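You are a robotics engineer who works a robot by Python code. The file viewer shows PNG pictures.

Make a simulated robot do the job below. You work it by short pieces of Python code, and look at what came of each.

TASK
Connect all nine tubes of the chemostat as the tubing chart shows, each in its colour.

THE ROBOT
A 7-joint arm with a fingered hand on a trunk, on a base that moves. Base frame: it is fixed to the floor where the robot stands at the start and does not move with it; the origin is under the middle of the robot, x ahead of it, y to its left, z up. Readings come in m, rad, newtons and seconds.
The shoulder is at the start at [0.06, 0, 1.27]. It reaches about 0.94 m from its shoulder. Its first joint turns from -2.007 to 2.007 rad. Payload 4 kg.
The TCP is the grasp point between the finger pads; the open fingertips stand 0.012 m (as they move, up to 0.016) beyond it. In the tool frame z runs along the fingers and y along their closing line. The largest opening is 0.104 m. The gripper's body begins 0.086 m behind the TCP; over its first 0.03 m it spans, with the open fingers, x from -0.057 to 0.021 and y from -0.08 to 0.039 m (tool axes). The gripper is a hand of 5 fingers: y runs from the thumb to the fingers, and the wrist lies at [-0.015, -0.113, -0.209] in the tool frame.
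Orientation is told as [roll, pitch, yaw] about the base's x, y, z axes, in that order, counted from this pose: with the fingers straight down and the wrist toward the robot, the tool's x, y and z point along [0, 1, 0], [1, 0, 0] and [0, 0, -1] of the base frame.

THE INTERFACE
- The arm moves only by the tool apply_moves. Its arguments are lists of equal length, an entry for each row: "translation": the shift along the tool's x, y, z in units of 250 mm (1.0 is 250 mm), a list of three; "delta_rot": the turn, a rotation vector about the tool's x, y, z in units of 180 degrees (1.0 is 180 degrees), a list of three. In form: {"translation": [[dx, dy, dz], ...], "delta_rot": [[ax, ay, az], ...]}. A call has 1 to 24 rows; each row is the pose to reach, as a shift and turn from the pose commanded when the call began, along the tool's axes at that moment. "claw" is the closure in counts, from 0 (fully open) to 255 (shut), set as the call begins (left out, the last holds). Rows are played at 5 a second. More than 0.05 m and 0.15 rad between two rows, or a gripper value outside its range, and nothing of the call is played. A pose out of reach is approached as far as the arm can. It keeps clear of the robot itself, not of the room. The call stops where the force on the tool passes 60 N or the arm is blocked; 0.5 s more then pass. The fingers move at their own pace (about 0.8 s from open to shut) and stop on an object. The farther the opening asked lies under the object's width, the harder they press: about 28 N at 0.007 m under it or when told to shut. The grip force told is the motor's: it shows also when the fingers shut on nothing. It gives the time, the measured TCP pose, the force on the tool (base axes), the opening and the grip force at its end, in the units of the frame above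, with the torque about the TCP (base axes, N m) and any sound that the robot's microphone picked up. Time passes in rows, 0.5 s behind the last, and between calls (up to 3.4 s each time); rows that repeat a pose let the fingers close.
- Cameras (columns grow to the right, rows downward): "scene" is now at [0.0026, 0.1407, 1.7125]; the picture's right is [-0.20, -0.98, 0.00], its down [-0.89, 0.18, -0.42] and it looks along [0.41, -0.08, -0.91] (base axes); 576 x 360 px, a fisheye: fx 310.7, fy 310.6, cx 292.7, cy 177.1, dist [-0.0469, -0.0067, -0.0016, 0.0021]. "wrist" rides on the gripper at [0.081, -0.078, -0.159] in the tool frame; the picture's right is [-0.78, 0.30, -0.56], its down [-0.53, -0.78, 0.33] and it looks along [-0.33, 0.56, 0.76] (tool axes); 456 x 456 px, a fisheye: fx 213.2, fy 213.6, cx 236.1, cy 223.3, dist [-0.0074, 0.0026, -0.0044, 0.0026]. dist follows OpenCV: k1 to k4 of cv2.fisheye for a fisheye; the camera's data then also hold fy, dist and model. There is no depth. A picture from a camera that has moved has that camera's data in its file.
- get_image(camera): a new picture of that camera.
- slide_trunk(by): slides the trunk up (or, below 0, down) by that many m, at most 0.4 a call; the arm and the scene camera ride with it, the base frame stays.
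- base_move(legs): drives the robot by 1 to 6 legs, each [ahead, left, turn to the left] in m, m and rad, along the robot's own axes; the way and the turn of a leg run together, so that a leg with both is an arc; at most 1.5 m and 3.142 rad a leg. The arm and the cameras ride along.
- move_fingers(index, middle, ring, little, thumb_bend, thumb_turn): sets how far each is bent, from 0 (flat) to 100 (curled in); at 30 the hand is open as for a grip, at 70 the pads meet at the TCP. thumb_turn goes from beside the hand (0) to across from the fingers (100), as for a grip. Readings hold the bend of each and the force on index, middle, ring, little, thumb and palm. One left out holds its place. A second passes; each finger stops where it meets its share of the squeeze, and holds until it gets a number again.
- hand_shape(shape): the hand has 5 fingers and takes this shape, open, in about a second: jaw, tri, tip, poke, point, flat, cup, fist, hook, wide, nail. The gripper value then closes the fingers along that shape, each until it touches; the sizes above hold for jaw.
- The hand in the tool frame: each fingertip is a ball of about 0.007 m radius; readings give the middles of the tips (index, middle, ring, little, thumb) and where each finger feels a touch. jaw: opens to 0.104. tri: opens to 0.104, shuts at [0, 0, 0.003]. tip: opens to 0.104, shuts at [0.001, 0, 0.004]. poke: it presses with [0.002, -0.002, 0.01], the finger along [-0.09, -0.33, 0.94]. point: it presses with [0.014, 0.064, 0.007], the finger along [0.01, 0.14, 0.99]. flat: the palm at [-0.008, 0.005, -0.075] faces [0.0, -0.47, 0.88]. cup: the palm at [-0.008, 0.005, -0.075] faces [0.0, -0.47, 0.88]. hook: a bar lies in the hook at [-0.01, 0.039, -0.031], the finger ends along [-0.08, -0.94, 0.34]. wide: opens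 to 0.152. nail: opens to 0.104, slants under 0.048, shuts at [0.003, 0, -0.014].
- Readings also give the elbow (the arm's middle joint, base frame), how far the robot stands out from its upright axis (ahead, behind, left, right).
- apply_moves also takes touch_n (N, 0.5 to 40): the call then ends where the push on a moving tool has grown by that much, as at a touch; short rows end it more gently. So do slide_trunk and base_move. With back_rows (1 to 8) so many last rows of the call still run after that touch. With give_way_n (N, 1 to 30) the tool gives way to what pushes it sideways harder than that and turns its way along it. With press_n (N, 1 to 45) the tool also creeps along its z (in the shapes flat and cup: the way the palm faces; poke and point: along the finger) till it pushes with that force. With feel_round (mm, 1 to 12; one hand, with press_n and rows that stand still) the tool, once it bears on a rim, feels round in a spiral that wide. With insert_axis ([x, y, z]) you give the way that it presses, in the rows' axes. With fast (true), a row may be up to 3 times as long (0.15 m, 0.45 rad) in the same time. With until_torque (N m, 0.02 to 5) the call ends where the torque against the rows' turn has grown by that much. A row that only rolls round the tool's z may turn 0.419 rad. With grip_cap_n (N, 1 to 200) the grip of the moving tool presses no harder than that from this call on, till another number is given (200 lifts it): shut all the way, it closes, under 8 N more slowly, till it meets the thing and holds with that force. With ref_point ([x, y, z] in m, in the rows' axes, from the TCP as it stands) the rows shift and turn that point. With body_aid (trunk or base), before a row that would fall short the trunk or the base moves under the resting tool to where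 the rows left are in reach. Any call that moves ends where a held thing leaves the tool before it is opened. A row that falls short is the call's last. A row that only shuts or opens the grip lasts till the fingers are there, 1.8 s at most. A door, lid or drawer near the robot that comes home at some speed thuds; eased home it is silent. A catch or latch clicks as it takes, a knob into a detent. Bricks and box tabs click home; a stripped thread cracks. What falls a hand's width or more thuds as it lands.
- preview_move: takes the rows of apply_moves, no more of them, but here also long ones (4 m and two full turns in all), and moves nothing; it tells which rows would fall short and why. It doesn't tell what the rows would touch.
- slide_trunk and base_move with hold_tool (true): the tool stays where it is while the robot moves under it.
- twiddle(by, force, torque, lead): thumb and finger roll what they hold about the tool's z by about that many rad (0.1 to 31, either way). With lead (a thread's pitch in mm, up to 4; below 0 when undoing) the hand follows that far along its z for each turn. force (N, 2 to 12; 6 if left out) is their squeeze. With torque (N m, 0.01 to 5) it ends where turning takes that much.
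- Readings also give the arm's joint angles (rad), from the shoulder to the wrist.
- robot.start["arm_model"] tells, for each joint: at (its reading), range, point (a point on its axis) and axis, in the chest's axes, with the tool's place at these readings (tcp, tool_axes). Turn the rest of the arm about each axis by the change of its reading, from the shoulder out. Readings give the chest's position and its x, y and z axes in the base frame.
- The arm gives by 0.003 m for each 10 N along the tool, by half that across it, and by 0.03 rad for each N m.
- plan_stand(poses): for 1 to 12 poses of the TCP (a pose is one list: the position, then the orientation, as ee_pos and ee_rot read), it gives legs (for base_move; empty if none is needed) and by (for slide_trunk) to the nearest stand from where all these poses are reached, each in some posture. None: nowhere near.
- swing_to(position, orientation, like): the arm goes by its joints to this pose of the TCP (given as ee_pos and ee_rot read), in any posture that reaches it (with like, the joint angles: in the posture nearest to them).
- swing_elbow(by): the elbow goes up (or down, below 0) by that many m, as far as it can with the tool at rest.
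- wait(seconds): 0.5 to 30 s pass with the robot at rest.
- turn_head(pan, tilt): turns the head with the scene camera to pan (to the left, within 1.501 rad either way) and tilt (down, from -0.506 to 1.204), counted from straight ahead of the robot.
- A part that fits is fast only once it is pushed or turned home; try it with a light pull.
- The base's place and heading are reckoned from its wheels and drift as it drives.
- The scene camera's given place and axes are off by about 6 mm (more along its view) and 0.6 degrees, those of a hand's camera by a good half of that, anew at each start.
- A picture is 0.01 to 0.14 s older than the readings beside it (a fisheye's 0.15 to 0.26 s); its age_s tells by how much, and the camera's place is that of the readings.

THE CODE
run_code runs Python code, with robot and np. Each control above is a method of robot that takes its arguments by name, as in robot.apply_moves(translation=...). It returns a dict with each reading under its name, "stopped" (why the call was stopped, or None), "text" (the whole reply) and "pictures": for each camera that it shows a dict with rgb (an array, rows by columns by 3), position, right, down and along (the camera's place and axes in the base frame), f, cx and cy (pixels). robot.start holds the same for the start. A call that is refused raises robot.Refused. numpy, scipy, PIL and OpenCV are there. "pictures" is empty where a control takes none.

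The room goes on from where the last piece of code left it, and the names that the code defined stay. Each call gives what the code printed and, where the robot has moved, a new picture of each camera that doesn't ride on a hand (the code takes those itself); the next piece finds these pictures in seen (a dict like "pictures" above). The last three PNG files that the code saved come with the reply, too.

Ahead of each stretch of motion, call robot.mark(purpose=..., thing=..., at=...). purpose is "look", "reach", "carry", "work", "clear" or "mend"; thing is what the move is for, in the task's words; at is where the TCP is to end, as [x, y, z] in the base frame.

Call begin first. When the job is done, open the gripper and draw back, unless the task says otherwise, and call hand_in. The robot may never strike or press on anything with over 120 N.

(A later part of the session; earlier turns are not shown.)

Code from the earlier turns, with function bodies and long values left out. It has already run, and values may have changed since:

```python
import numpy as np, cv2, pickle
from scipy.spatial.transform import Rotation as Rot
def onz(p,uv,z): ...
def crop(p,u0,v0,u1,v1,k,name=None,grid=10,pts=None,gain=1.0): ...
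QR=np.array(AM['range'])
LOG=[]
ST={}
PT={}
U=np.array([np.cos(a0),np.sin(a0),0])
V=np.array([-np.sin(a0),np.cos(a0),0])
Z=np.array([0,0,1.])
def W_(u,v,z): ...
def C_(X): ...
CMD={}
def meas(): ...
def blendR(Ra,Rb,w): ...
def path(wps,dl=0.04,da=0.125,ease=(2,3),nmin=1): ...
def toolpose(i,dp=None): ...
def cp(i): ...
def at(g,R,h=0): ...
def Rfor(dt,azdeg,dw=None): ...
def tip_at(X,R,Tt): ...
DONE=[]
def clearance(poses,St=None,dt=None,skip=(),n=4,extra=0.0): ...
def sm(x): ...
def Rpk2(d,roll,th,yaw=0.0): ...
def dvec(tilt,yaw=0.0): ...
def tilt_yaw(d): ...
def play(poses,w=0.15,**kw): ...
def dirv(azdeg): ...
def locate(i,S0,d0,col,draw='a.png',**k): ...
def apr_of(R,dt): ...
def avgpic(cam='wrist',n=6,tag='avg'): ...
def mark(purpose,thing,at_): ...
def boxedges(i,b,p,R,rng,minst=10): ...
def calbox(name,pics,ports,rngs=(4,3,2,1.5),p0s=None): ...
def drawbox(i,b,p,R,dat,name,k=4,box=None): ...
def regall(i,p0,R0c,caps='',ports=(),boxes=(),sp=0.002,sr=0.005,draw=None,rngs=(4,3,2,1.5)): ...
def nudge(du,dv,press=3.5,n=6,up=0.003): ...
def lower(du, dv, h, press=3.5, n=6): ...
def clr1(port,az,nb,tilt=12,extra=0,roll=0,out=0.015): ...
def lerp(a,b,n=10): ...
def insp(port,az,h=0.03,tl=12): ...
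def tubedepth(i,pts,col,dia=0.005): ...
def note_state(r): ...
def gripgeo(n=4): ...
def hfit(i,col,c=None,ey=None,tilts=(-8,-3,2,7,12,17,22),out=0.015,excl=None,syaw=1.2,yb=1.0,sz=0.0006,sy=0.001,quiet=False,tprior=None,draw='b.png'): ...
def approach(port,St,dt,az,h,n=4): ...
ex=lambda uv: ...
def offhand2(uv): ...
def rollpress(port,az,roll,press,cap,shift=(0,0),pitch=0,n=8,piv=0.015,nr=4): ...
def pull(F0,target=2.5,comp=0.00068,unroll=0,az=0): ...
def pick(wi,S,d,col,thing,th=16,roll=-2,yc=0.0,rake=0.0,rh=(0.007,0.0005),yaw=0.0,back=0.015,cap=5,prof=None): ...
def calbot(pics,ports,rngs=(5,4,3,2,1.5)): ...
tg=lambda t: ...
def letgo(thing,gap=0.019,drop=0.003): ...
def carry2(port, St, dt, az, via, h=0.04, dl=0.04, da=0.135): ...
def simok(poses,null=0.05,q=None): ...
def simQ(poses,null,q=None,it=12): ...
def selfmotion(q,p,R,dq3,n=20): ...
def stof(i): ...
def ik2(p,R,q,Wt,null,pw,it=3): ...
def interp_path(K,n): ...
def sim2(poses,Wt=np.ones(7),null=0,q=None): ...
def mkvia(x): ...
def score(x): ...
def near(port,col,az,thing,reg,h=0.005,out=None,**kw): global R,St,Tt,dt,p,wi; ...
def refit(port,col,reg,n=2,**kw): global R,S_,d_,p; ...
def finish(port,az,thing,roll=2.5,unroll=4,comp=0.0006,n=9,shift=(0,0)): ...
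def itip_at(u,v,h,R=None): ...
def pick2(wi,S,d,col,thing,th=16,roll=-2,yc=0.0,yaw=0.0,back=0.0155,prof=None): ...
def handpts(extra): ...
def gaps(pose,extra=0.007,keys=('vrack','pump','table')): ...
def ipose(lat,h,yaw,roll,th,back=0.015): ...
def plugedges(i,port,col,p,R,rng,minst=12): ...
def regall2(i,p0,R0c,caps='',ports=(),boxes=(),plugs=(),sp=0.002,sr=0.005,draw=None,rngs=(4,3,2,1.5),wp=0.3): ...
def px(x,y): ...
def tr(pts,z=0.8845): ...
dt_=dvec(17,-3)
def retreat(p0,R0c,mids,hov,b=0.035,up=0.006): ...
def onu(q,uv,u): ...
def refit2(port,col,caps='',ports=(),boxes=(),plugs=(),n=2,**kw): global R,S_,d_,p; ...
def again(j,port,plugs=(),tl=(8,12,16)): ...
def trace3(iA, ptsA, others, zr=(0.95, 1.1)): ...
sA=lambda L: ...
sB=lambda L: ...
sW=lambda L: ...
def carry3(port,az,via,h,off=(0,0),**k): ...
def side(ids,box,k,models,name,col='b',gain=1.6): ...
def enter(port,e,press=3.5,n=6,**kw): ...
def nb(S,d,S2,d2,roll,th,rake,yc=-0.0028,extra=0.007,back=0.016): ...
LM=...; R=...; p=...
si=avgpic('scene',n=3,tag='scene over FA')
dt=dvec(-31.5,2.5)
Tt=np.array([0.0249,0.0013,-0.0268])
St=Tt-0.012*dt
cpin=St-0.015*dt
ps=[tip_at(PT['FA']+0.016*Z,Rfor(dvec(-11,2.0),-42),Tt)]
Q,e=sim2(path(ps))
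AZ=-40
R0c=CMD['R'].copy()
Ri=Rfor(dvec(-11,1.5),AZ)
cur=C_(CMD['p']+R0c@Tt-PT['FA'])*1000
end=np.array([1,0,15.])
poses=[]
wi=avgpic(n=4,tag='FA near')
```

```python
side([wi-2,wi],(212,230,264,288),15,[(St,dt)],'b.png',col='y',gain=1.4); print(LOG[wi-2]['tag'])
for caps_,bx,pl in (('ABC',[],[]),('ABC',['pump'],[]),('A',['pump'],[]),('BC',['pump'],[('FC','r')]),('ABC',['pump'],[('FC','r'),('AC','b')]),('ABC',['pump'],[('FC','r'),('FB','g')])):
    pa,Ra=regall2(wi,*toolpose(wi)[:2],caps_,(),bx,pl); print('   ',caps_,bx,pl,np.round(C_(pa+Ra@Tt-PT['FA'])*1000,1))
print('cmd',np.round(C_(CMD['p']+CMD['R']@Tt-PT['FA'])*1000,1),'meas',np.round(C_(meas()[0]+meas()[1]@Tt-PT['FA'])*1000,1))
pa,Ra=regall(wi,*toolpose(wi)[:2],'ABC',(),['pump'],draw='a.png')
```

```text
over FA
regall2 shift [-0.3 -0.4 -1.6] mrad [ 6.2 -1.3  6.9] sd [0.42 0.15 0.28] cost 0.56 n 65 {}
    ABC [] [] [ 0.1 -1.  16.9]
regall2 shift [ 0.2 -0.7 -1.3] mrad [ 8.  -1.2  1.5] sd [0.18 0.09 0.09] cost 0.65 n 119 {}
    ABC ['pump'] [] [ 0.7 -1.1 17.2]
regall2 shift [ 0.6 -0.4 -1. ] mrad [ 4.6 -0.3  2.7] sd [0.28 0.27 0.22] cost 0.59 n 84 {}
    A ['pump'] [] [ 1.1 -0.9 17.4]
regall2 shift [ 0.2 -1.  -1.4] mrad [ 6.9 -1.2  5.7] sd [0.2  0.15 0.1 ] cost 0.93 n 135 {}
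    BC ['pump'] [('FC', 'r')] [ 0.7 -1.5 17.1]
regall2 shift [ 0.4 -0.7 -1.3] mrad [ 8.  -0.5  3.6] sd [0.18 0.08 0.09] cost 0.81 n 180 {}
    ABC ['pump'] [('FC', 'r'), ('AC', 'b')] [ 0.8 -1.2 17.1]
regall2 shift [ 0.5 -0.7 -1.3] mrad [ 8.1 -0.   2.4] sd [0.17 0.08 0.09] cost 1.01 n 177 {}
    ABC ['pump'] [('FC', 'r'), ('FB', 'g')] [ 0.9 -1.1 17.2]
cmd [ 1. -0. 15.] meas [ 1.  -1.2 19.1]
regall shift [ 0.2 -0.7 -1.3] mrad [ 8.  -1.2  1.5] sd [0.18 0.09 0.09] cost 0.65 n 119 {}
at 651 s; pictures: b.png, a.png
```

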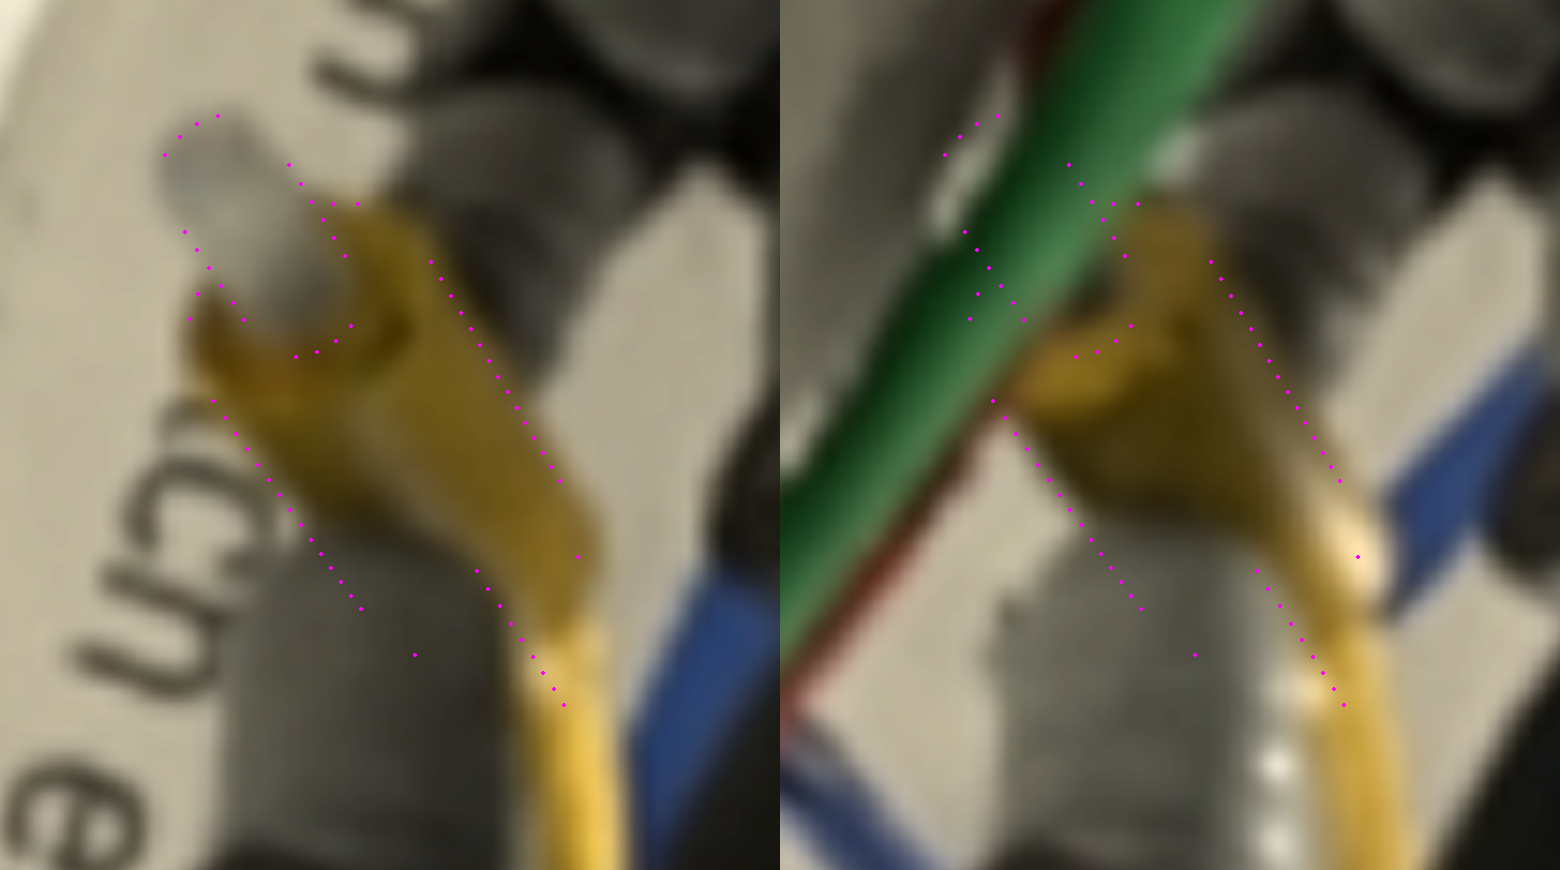

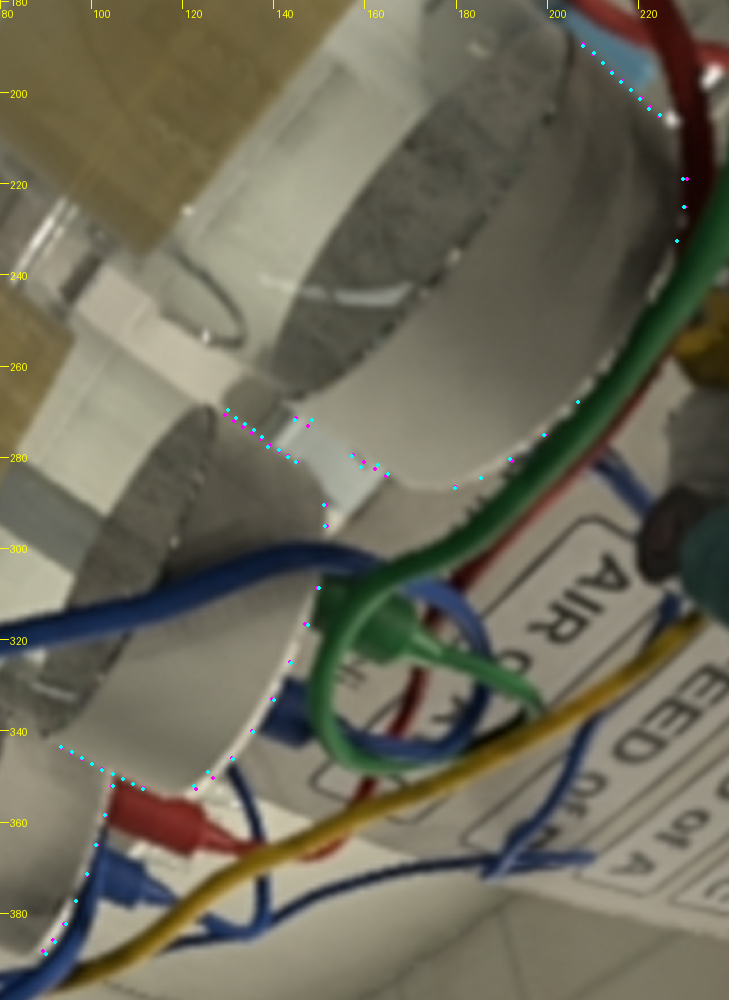

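```python
LM=('ABC',(),['pump'],[('FC','r'),('AC','b')])
Tt=np.array([0.0251,0.0010,-0.0274]); St=Tt-0.012*dt; cpin=St-0.015*dt
p0,R0c=CMD['p'].copy(),CMD['R'].copy(); sh=-0.0003*U+0.001*V
r=play([(p0+f*sh-h*Z,R0c) for f,h in ((0.6,0.003),(1,0.0085),(1,0.012),(1,0.013))],w=0)
dep=enter('FA',np.array([0,0,0.0038]),press=2.5,n=5,claw=255,grip_cap_n=8)
wi=avgpic(n=4,tag='FA set')
p,R=regall2(wi,*toolpose(wi)[:2],*LM)
print('tip',np.round(C_(p+R@Tt-PT['FA'])*1000,1),'grip',np.round(C_(p+R@cpin-PT['FA'])*1000,1))
side([wi-1,wi],(212,230,264,288),15,[(St,dt)],'b.png',col='y',gain=1.4); crop(cp(wi),100,100,340,360,4,'w.png',grid=50,gain=1.1)
```

```text
t 652.1 uvz [ 0.8472 -0.3179  1.0382] F(uvz) [-0.7  0.4  0.1] w 0.0063 g 13.3 ff [11.1, 0.0, 0.0, 0.1, 11.3, 0.0] q [-0.52  1.24 -0.35  1.84  0.49 -1.48 -1.46] stop None ['touch: [[0.0017, 0.0061, -0.0129], -, -, -, [0.0029, -0.0063, -0.0136]]']
   err mm [-1.1 -0.3  3.7] mrad [ 0.1  2.9 -3. ]
t 653.9 uvz [ 0.8476 -0.318   1.0325] F(uvz) [ 1.1 -0.9  3.3] w 0.0053 g 8.3 ff [7.2, 0.0, 0.0, 0.0, 8.1, 0.0] q [-0.52  1.25 -0.34  1.83  0.5  -1.48 -1.46] stop None ['mean force: [0.26, -0.52, 2.53]', 'touch: [[0.0033, 0.0058, -0.0132], -, -, -, [0.0009, -0.0075, -0.0131]]']
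depth by readings 1.9 mm [0.0028, 0.0084, -0.013] [0.0023, -0.0122, -0.0153] None
regall2 shift [ 0.7 -0.1 -0.4] mrad [  2.4 -13.    3.3] sd [0.17 0.07 0.09] cost 0.63 n 170 {}
tip [ 0.   0.2 -1. ] grip [ 6.7 -6.4 24.3]
at 654 s; pictures: scene, b.png, w.png
```

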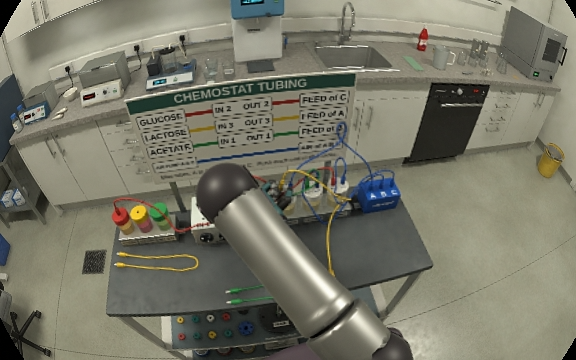

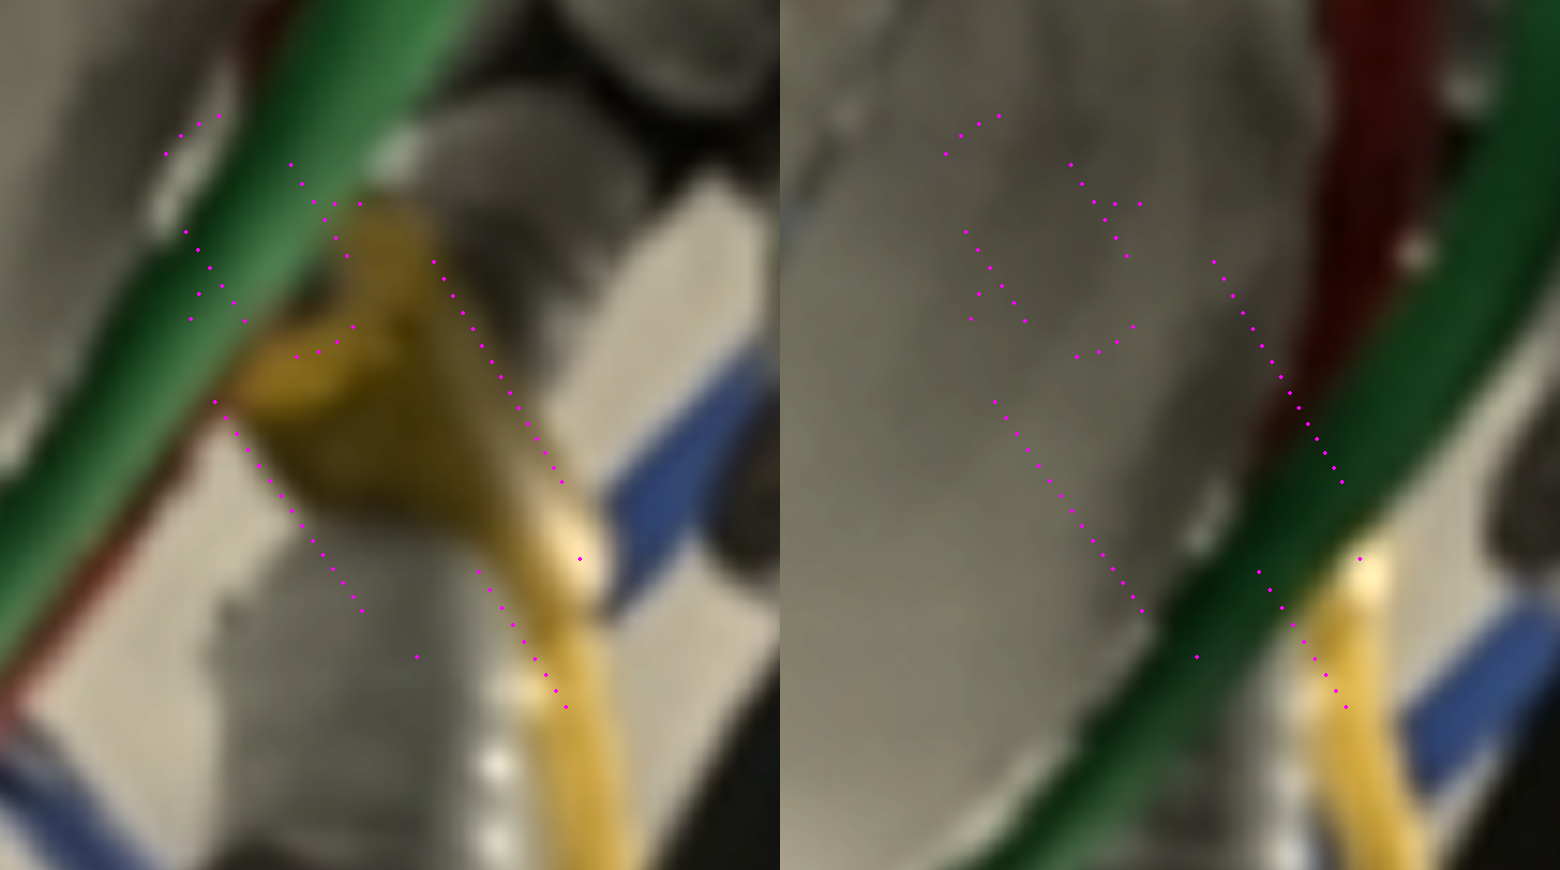

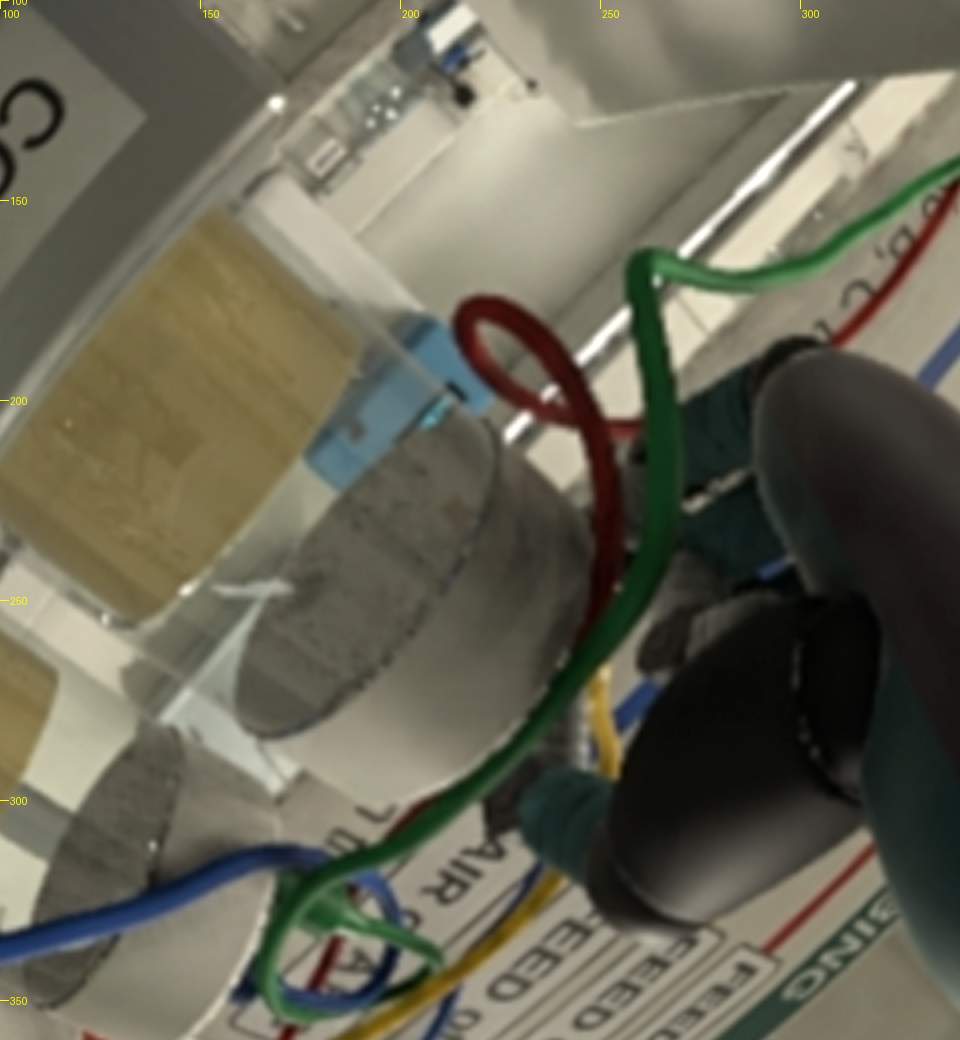

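```python
r=rollpress('FA',AZ,1.5,3.0,8,shift=(-0.0067,0.0062),pitch=21,n=10,piv=0.015,nr=9)
wi=avgpic(n=4,tag='FA righted'); crop(cp(wi),100,100,340,360,4,'w.png',grid=50,gain=1.1)
p,R=regall2(wi,*toolpose(wi)[:2],*LM); c_,e_=gripgeo(1)
print('grip',np.round(C_(p+R@cpin-PT['FA'])*1000,1),np.round(c_*1000,1),np.round(e_,3),'vertical in tool',np.round(tilt_yaw((-Z)@R),1))
dv=(-Z)@R; side([wi],(200,234,264,292),14,[(cpin+0.015*dv,dv)],'a.png',col='y')
```

```text
t 656.1 uvz [ 0.8431 -0.3132  1.0282] F(uvz) [ 2.  -0.6  0.4] w 0.0049 g 8.1 ff [7.1, 0.0, 0.1, 0.1, 6.9, 0.0] q [-0.47  1.03 -0.28  1.94  0.36 -1.17 -1.3 ] stop None ['touch: [[0.0036, 0.0055, -0.0132], -, -, -, [0.0004, -0.0074, -0.0149]]']
sank -0.9 [0.0028, 0.0084, -0.013] [0.0023, -0.0122, -0.0153] M about grip uvz [-0.014 -0.031  0.019] heard None
regall2 shift [ 0.3 -1.5 -2.2] mrad [-10.   -0.9   4.1] sd [0.23 0.09 0.06] cost 0.63 n 207 {}
grip [ 1.1 -1.8 22.4] [  2.  -1. -14.] [0.024 0.994 0.111] vertical in tool [9.6 0.4]
at 656 s; pictures: scene, w.png, a.png
```

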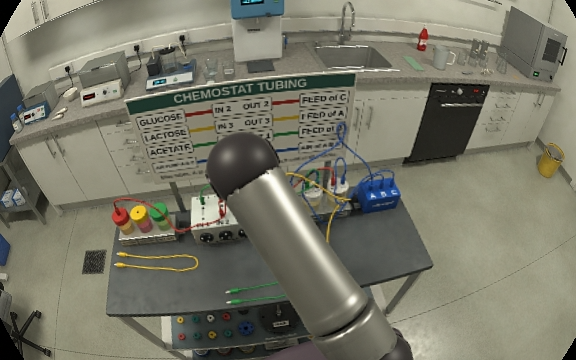

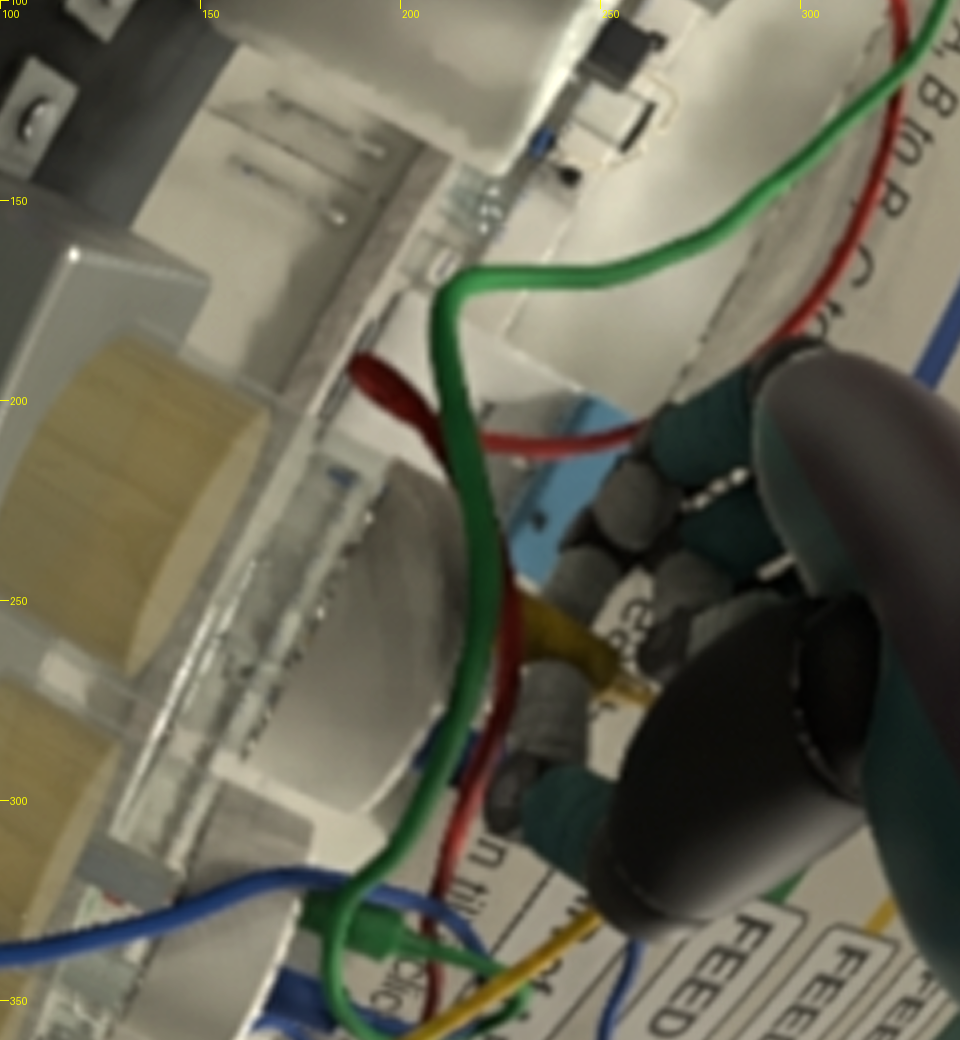

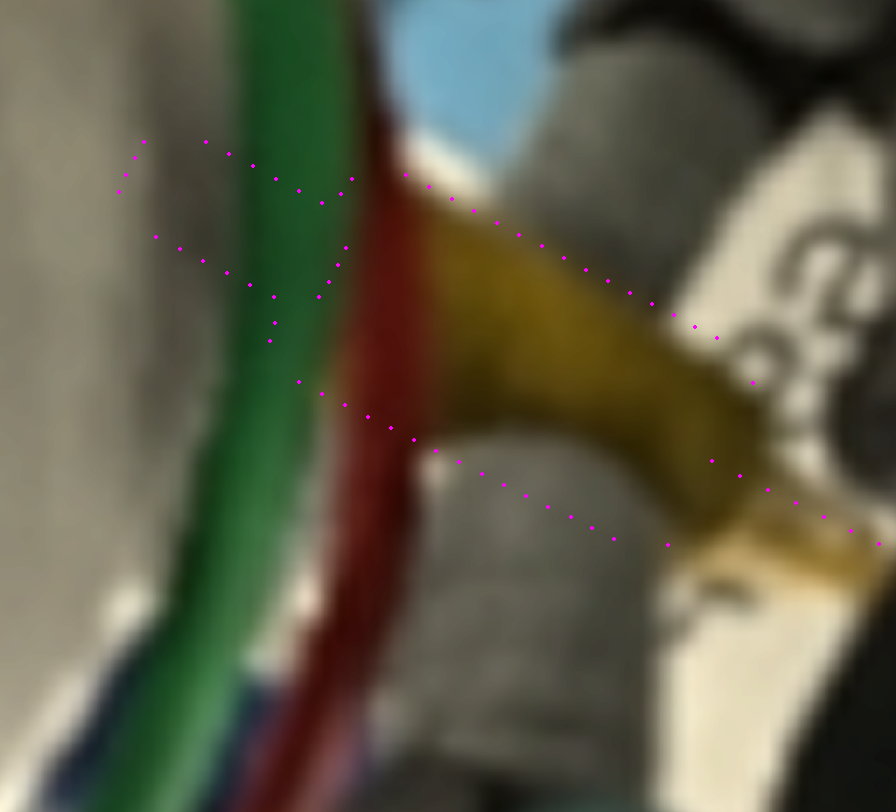

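```python
print(DONE, AZ)
wi=avgpic(n=3,tag='FA check'); print(ST['time'],ST['width'],ST['grasp_force'],np.round(C_(np.array(ST['contact_force'])),1),np.round(C_(CMD['p']),4),np.round(C_(meas()[0]),4))
p,R=regall2(wi,*toolpose(wi)[:2],*LM); c_,e_=gripgeo(1)
print('grip',np.round(C_(p+R@cpin-PT['FA'])*1000,1),np.round(C_(p+R@c_-PT['FA'])*1000,1))
crop(cp(wi),100,100,340,360,4,'w.png',grid=50,gain=1.1)
```

```text
['OUT2', 'FC', 'AC', 'PC', 'IN2', 'GLU', 'AB', 'PB', 'FB', 'OUT1', 'PA', 'AA'] -40
656.1 0.0049 8.1 [ 2.  -0.6  0.4] [ 0.8425 -0.3123  1.0282] [ 0.8431 -0.3132  1.0282]
regall2 shift [ 0.3 -1.6 -2.2] mrad [-9.3  0.5  3.9] sd [0.22 0.09 0.06] cost 0.63 n 208 {}
grip [ 1.1 -1.8 22.4] [ 0.1 -2.  22.7]
at 656 s; pictures: w.png
```

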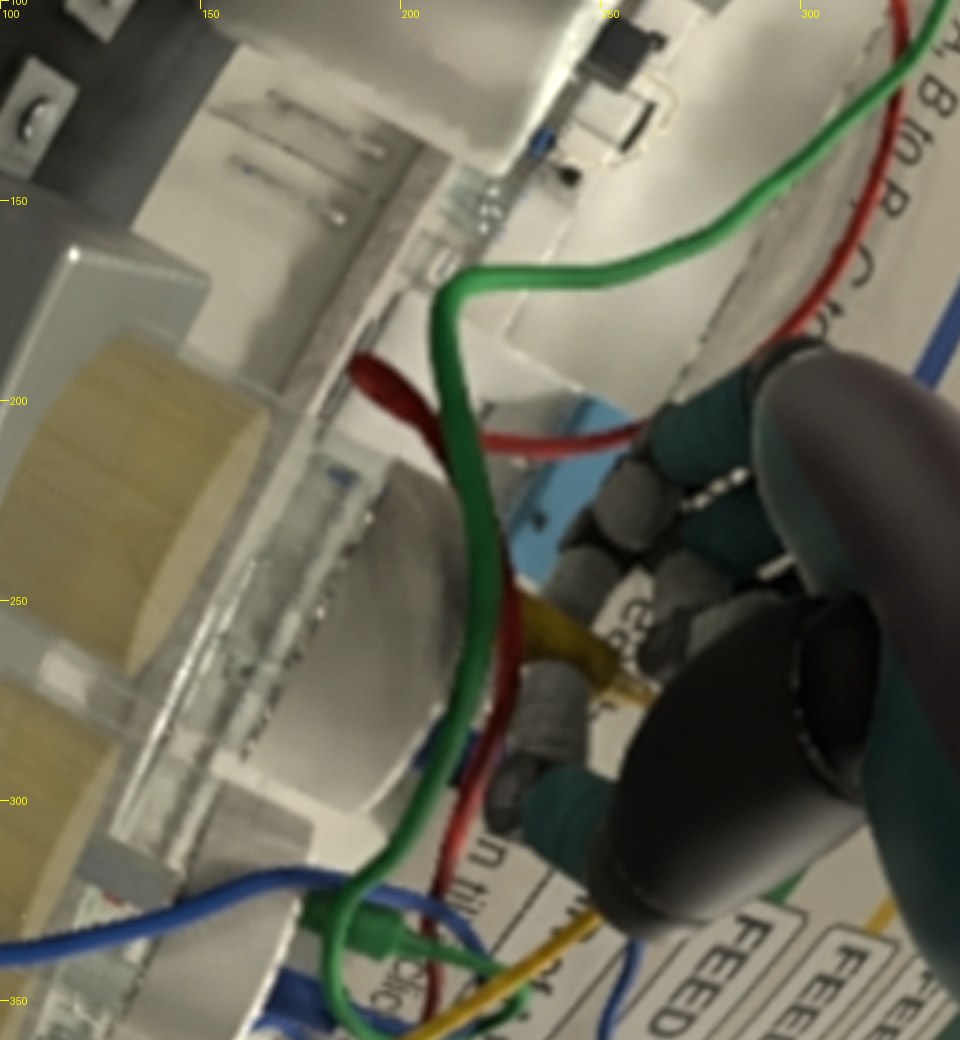

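```python
r=finish('FA',AZ,'yellow tube in FEED of column A',roll=2.5,n=9,unroll=4,comp=0.00052,shift=(0.0,0.001))
wi=avgpic(n=3,tag='FA home'); crop(cp(wi),100,100,340,360,4,'w.png',grid=50,gain=1.1)
p,R=regall2(wi,*toolpose(wi)[:2],*LM); c_,e_=gripgeo(1)
print('grip',np.round(C_(p+R@c_-PT['FA'])*1000,1),np.round(c_*1000,1),np.round(e_,3),DONE)
si=avgpic('scene',n=3,tag='scene FA done'); crop(cp(si),260,150,420,320,6,'a.png',grid=20,gain=1.2)
```

```text
t 658.2 uvz [ 0.8418 -0.3137  1.0138] F(uvz) [-0.4 -3.5 17.6] w 0.003 g 23.5 ff [21.5, 0.0, 0.0, 0.0, 21.4, 0.1] q [-0.45  1.09 -0.27  1.91  0.37 -1.23 -1.26] stop None ['mean force: [1.48, -1.78, 11.64]', 'touch: [[0.0035, 0.0058, -0.0128], -, -, -, [0.0003, -0.0063, -0.0156]]', 'heard: snap']
sank 14.5 [0.0035, 0.0082, -0.0142] [-0.0015, -0.009, -0.0173] M about grip uvz [ 0.05  -0.06  -0.017] heard snap
t 659.6 uvz [ 0.8426 -0.3123  1.0174] F(uvz) [-0.3 -1.4 -2.8] w 0.0025 g 8.9 ff [9.0, 0.0, 0.0, 0.1, 9.7, 0.0] q [-0.47  1.05 -0.28  1.93  0.37 -1.15 -1.32] stop None ['mean force: [0.8, -1.43, -2.01]', 'touch: [[0.0036, 0.0063, -0.0123], -, -, -, [0.0009, -0.0072, -0.0152]]']
   err mm [ 0.3  0.  -7.2] mrad [-3.3  3.4 -1. ]
rose 3.6 None mean F [0.8, -1.43, -2.01] [0.0048, 0.0078, -0.0128]
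regall2 shift [-0.5  0.2 -3.5] mrad [ 2.8 -2.5  3. ] sd [0.18 0.08 0.07] cost 0.45 n 198 {}
grip [-0.2  1.2 11.9] [  2.2  -0.4 -13.8] [0.233 0.966 0.114] ['OUT2', 'FC', 'AC', 'PC', 'IN2', 'GLU', 'AB', 'PB', 'FB', 'OUT1', 'PA', 'AA', 'FA']
at 660 s; pictures: scene, w.png, a.png
```

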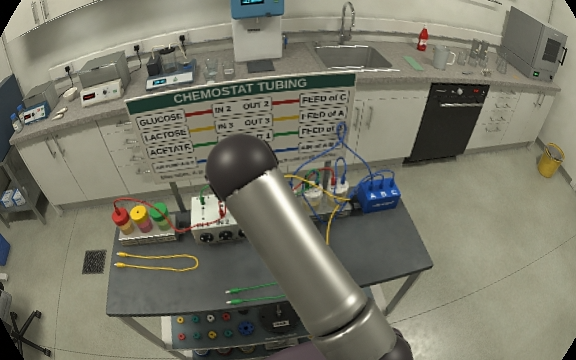

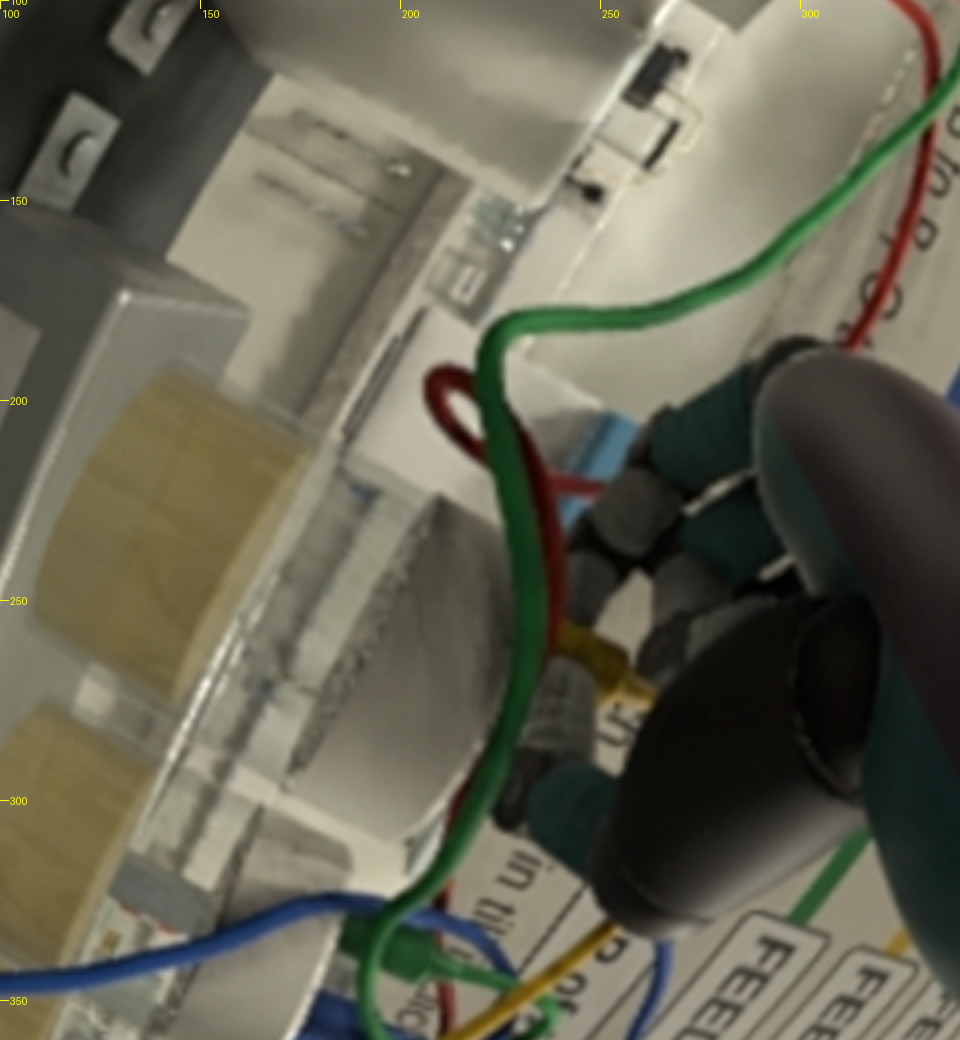

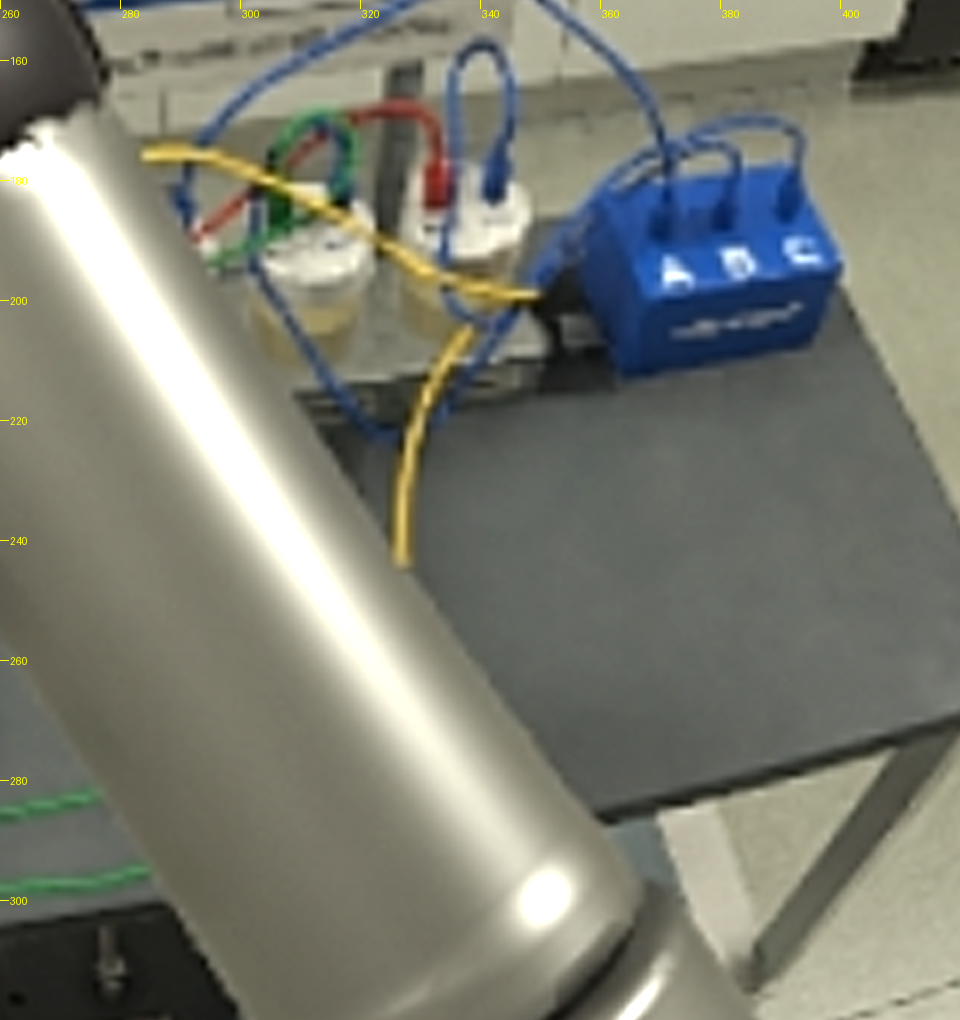

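```python
q=cp(si)
for uv in ((330,214),(328,222),(327,244),(329,258),(333,275)): print(uv,np.round(C_(np.ravel(onz(q,np.array(uv,float),0.885))),3))
print(np.round(QR,2).tolist())
p0,R0c=CMD['p']-0.001*Z,CMD['R'].copy(); print(np.round(apr_of(R0c,dt_),1))
for hd in (170,188,200):
    d=dirv(hd); Rp=Rpk2(d,-1,17); g=W_(0.60,-0.405,0.8888); hov=at(g,Rp,0.027)
    mids=[(0.755,-0.27,1.045,143,82,0),(0.68,-0.31,1.04,150,58,0),(0.615,-0.385,0.975,hd-8,18,0)]
    ps=retreat(p0,R0c,mids,hov,b=0.035,up=0.012); print(hd,len(ps)); clearance(ps,n=4); Q,e=sim2(ps); print(np.round(Q[[len(Q)//2,-4,-1]],2),e)
```

```text
(330, 214) [ 0.807 -0.465  0.885]
(328, 222) [ 0.776 -0.45   0.885]
(327, 244) [ 0.695 -0.425  0.885]
(329, 258) [ 0.645 -0.418  0.885]
(333, 275) [ 0.586 -0.415  0.885]
[[-1.95, 1.95], [-0.31, 2.71], [-2.57, 2.57], [0.03, 2.65], [-2.86, 2.86], [-2.01, 2.01], [-3.0, 3.0]]
[ -74.9   81.6 -144.4]
170 19
clearance: ['plug FA/itip row0 3mm', 'vA/itip row0 10mm', 'plug AA/tip_ row0 23mm', 'table/itip row18 27mm']
[[ 0.15  0.51 -0.03  2.33 -0.91 -0.61 -0.38]
 [ 0.35  0.87 -0.11  1.89 -2.19 -0.92  0.67]
 [ 0.33  1.02 -0.15  1.73 -2.31 -1.06  0.76]] 5.645828606342577e-12
188 20
clearance: ['plug FA/itip row0 3mm', 'vA/itip row0 10mm', 'plug AA/tip_ row0 23mm', 'table/itip row19 27mm']
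[[ 0.17  0.51 -0.02  2.32 -1.   -0.62 -0.37]
 [ 0.26  0.91 -0.17  1.79 -2.35 -1.06  0.59]
 [ 0.22  1.06 -0.2   1.64 -2.46 -1.17  0.67]] 6.93623236429135e-12
200 21
clearance: ['plug FA/itip row0 4mm', 'vA/itip row0 10mm', 'plug AA/tip_ row0 23mm', 'table/itip row20 27mm']
[[ 0.28  0.53  0.    2.26 -1.35 -0.64 -0.18]
 [ 0.19  0.93 -0.19  1.73 -2.45 -1.13  0.52]
 [ 0.15  1.08 -0.22  1.59 -2.55 -1.22  0.6 ]] 7.746840835997896e-12
at 660 s; pictures: none, as the robot has not moved
```

```python
p0,R0c=letgo('yellow tube in FEED of column A',gap=0.0165,drop=0.0015)
d=dirv(188); Rp=Rpk2(d,-1,17); g=W_(0.60,-0.415,0.8888); hov=at(g,Rp,0.027)
mids=[(0.755,-0.27,1.045,143,82,0),(0.68,-0.31,1.04,150,58,0),(0.615,-0.39,0.975,180,18,0)]
ps=retreat(p0,R0c,mids,hov,b=0.035,up=0.012)
k=10; print(len(ps),np.round(C_(ps[k-1][0]),3),np.round(apr_of(ps[k-1][1],dt_),0))
r=play(ps[:k],w=0.6); wm=avgpic(n=3,tag='back from FA'); crop(cp(wm),0,0,456,456,2,'w.png',gain=1.1)
si=avgpic('scene',n=3,tag='scene back from FA'); crop(cp(si),260,150,420,320,6,'a.png',grid=20,gain=1.2)
```

```text
t 660.7 uvz [ 0.8444 -0.311   1.0175] F(uvz) [0.7 0.6 0.3] w 0.0182 g 0.0 ff [0.0, 0.0, 0.0, 0.0, 0.1, 0.0] q [-0.47  1.05 -0.28  1.92  0.37 -1.15 -1.32] stop None []
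   err mm [1.8 1.2 1.3] mrad [ 3.8 -1.3 -3. ]
20 [ 0.666 -0.336  1.019] [157.  47.  -1.]
t 663.3 uvz [ 0.6656 -0.3347  1.0169] F(uvz) [ 0.6 -0.2  0.6] w 0.0164 g 0.1 ff [0.1, 0.0, 0.0, 0.0, 0.1, 0.0] q [ 0.15  0.52 -0.05  2.32 -1.   -0.64 -0.37] stop None []
   err mm [-0.5  1.  -2.2] mrad [ 0.7 -3.1 -0.7]
at 663 s; pictures: scene, w.png, a.png
```

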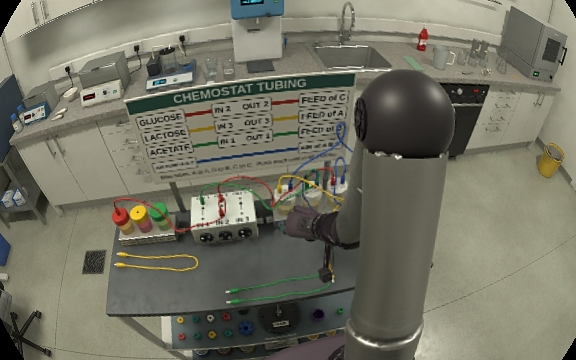

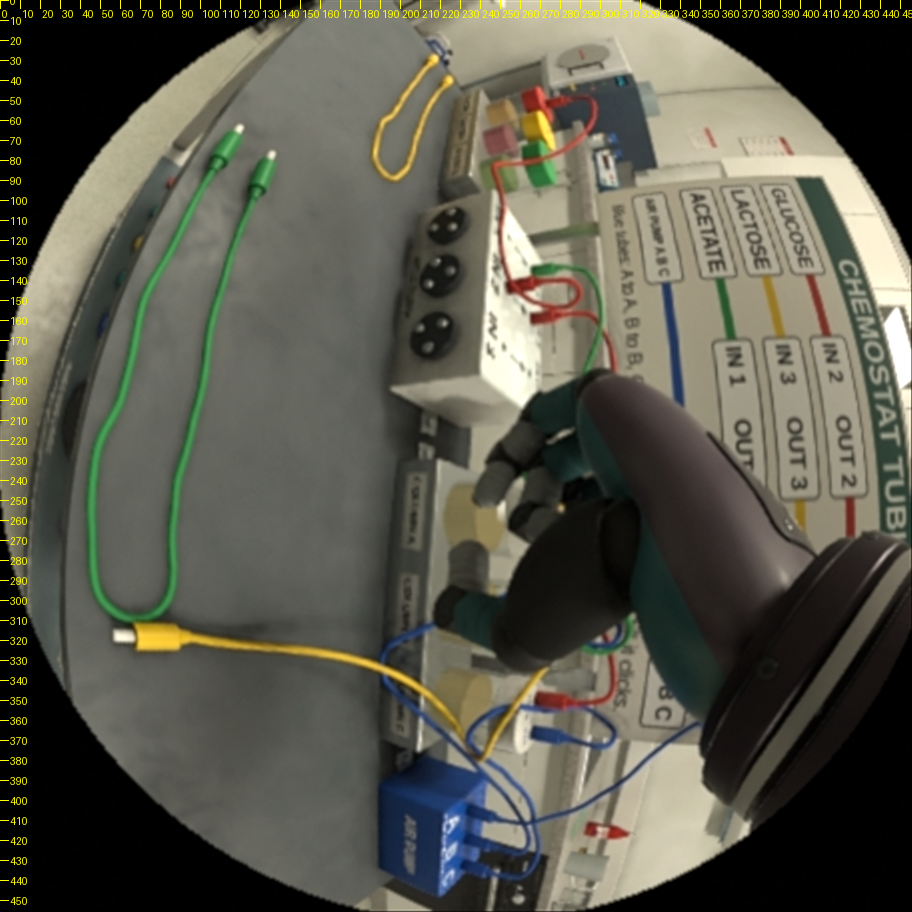

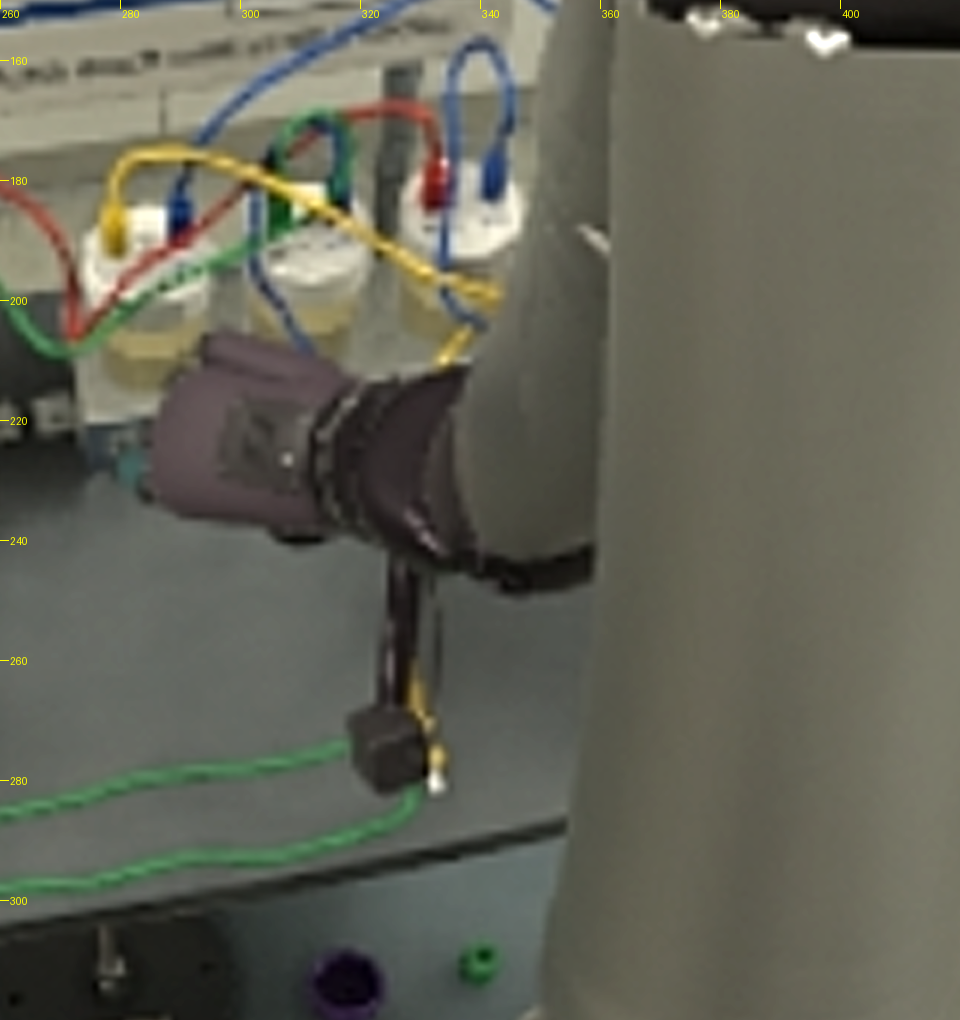

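```python
q=cp(wm)
a_=np.ravel(onz(q,np.array((68.,318.)),0.8885)); b_=np.ravel(onz(q,np.array((90.,319.)),0.8885)); print(C_(a_),C_(b_)); d=(a_-b_)/np.linalg.norm(a_-b_)
S,d=locate(wm,a_,d,'y',rng=0.008,daz=15,sz=0.002,sd_=0.15,draw='a.png'); print(C_(S),C_(d))
print('green bend',[np.round(C_(np.ravel(onz(q,np.array(uv),0.8845)))[:2],4).tolist() for uv in ((47.,290.),(54,305),(66,309.5),(78,306),(86,292),(87,270))])
crop(q,170,290,330,440,6,'b.png',grid=10,gain=1.2)
```

```text
[ 0.5732 -0.4102  0.8885] [ 0.5994 -0.4113  0.8885]
search score 1.27
lying S [ 0.5732 -0.4108  0.8866] az -174.6 el -18.4 cost 0.45
[ 0.5732 -0.4108  0.8866] [-0.9444 -0.0901 -0.3162]
green bend [[0.5504, -0.3841], [0.5584, -0.3985], [0.5722, -0.4025], [0.5863, -0.3982], [0.5955, -0.3826], [0.5949, -0.3591]]
at 663 s; pictures: a.png, b.png
```

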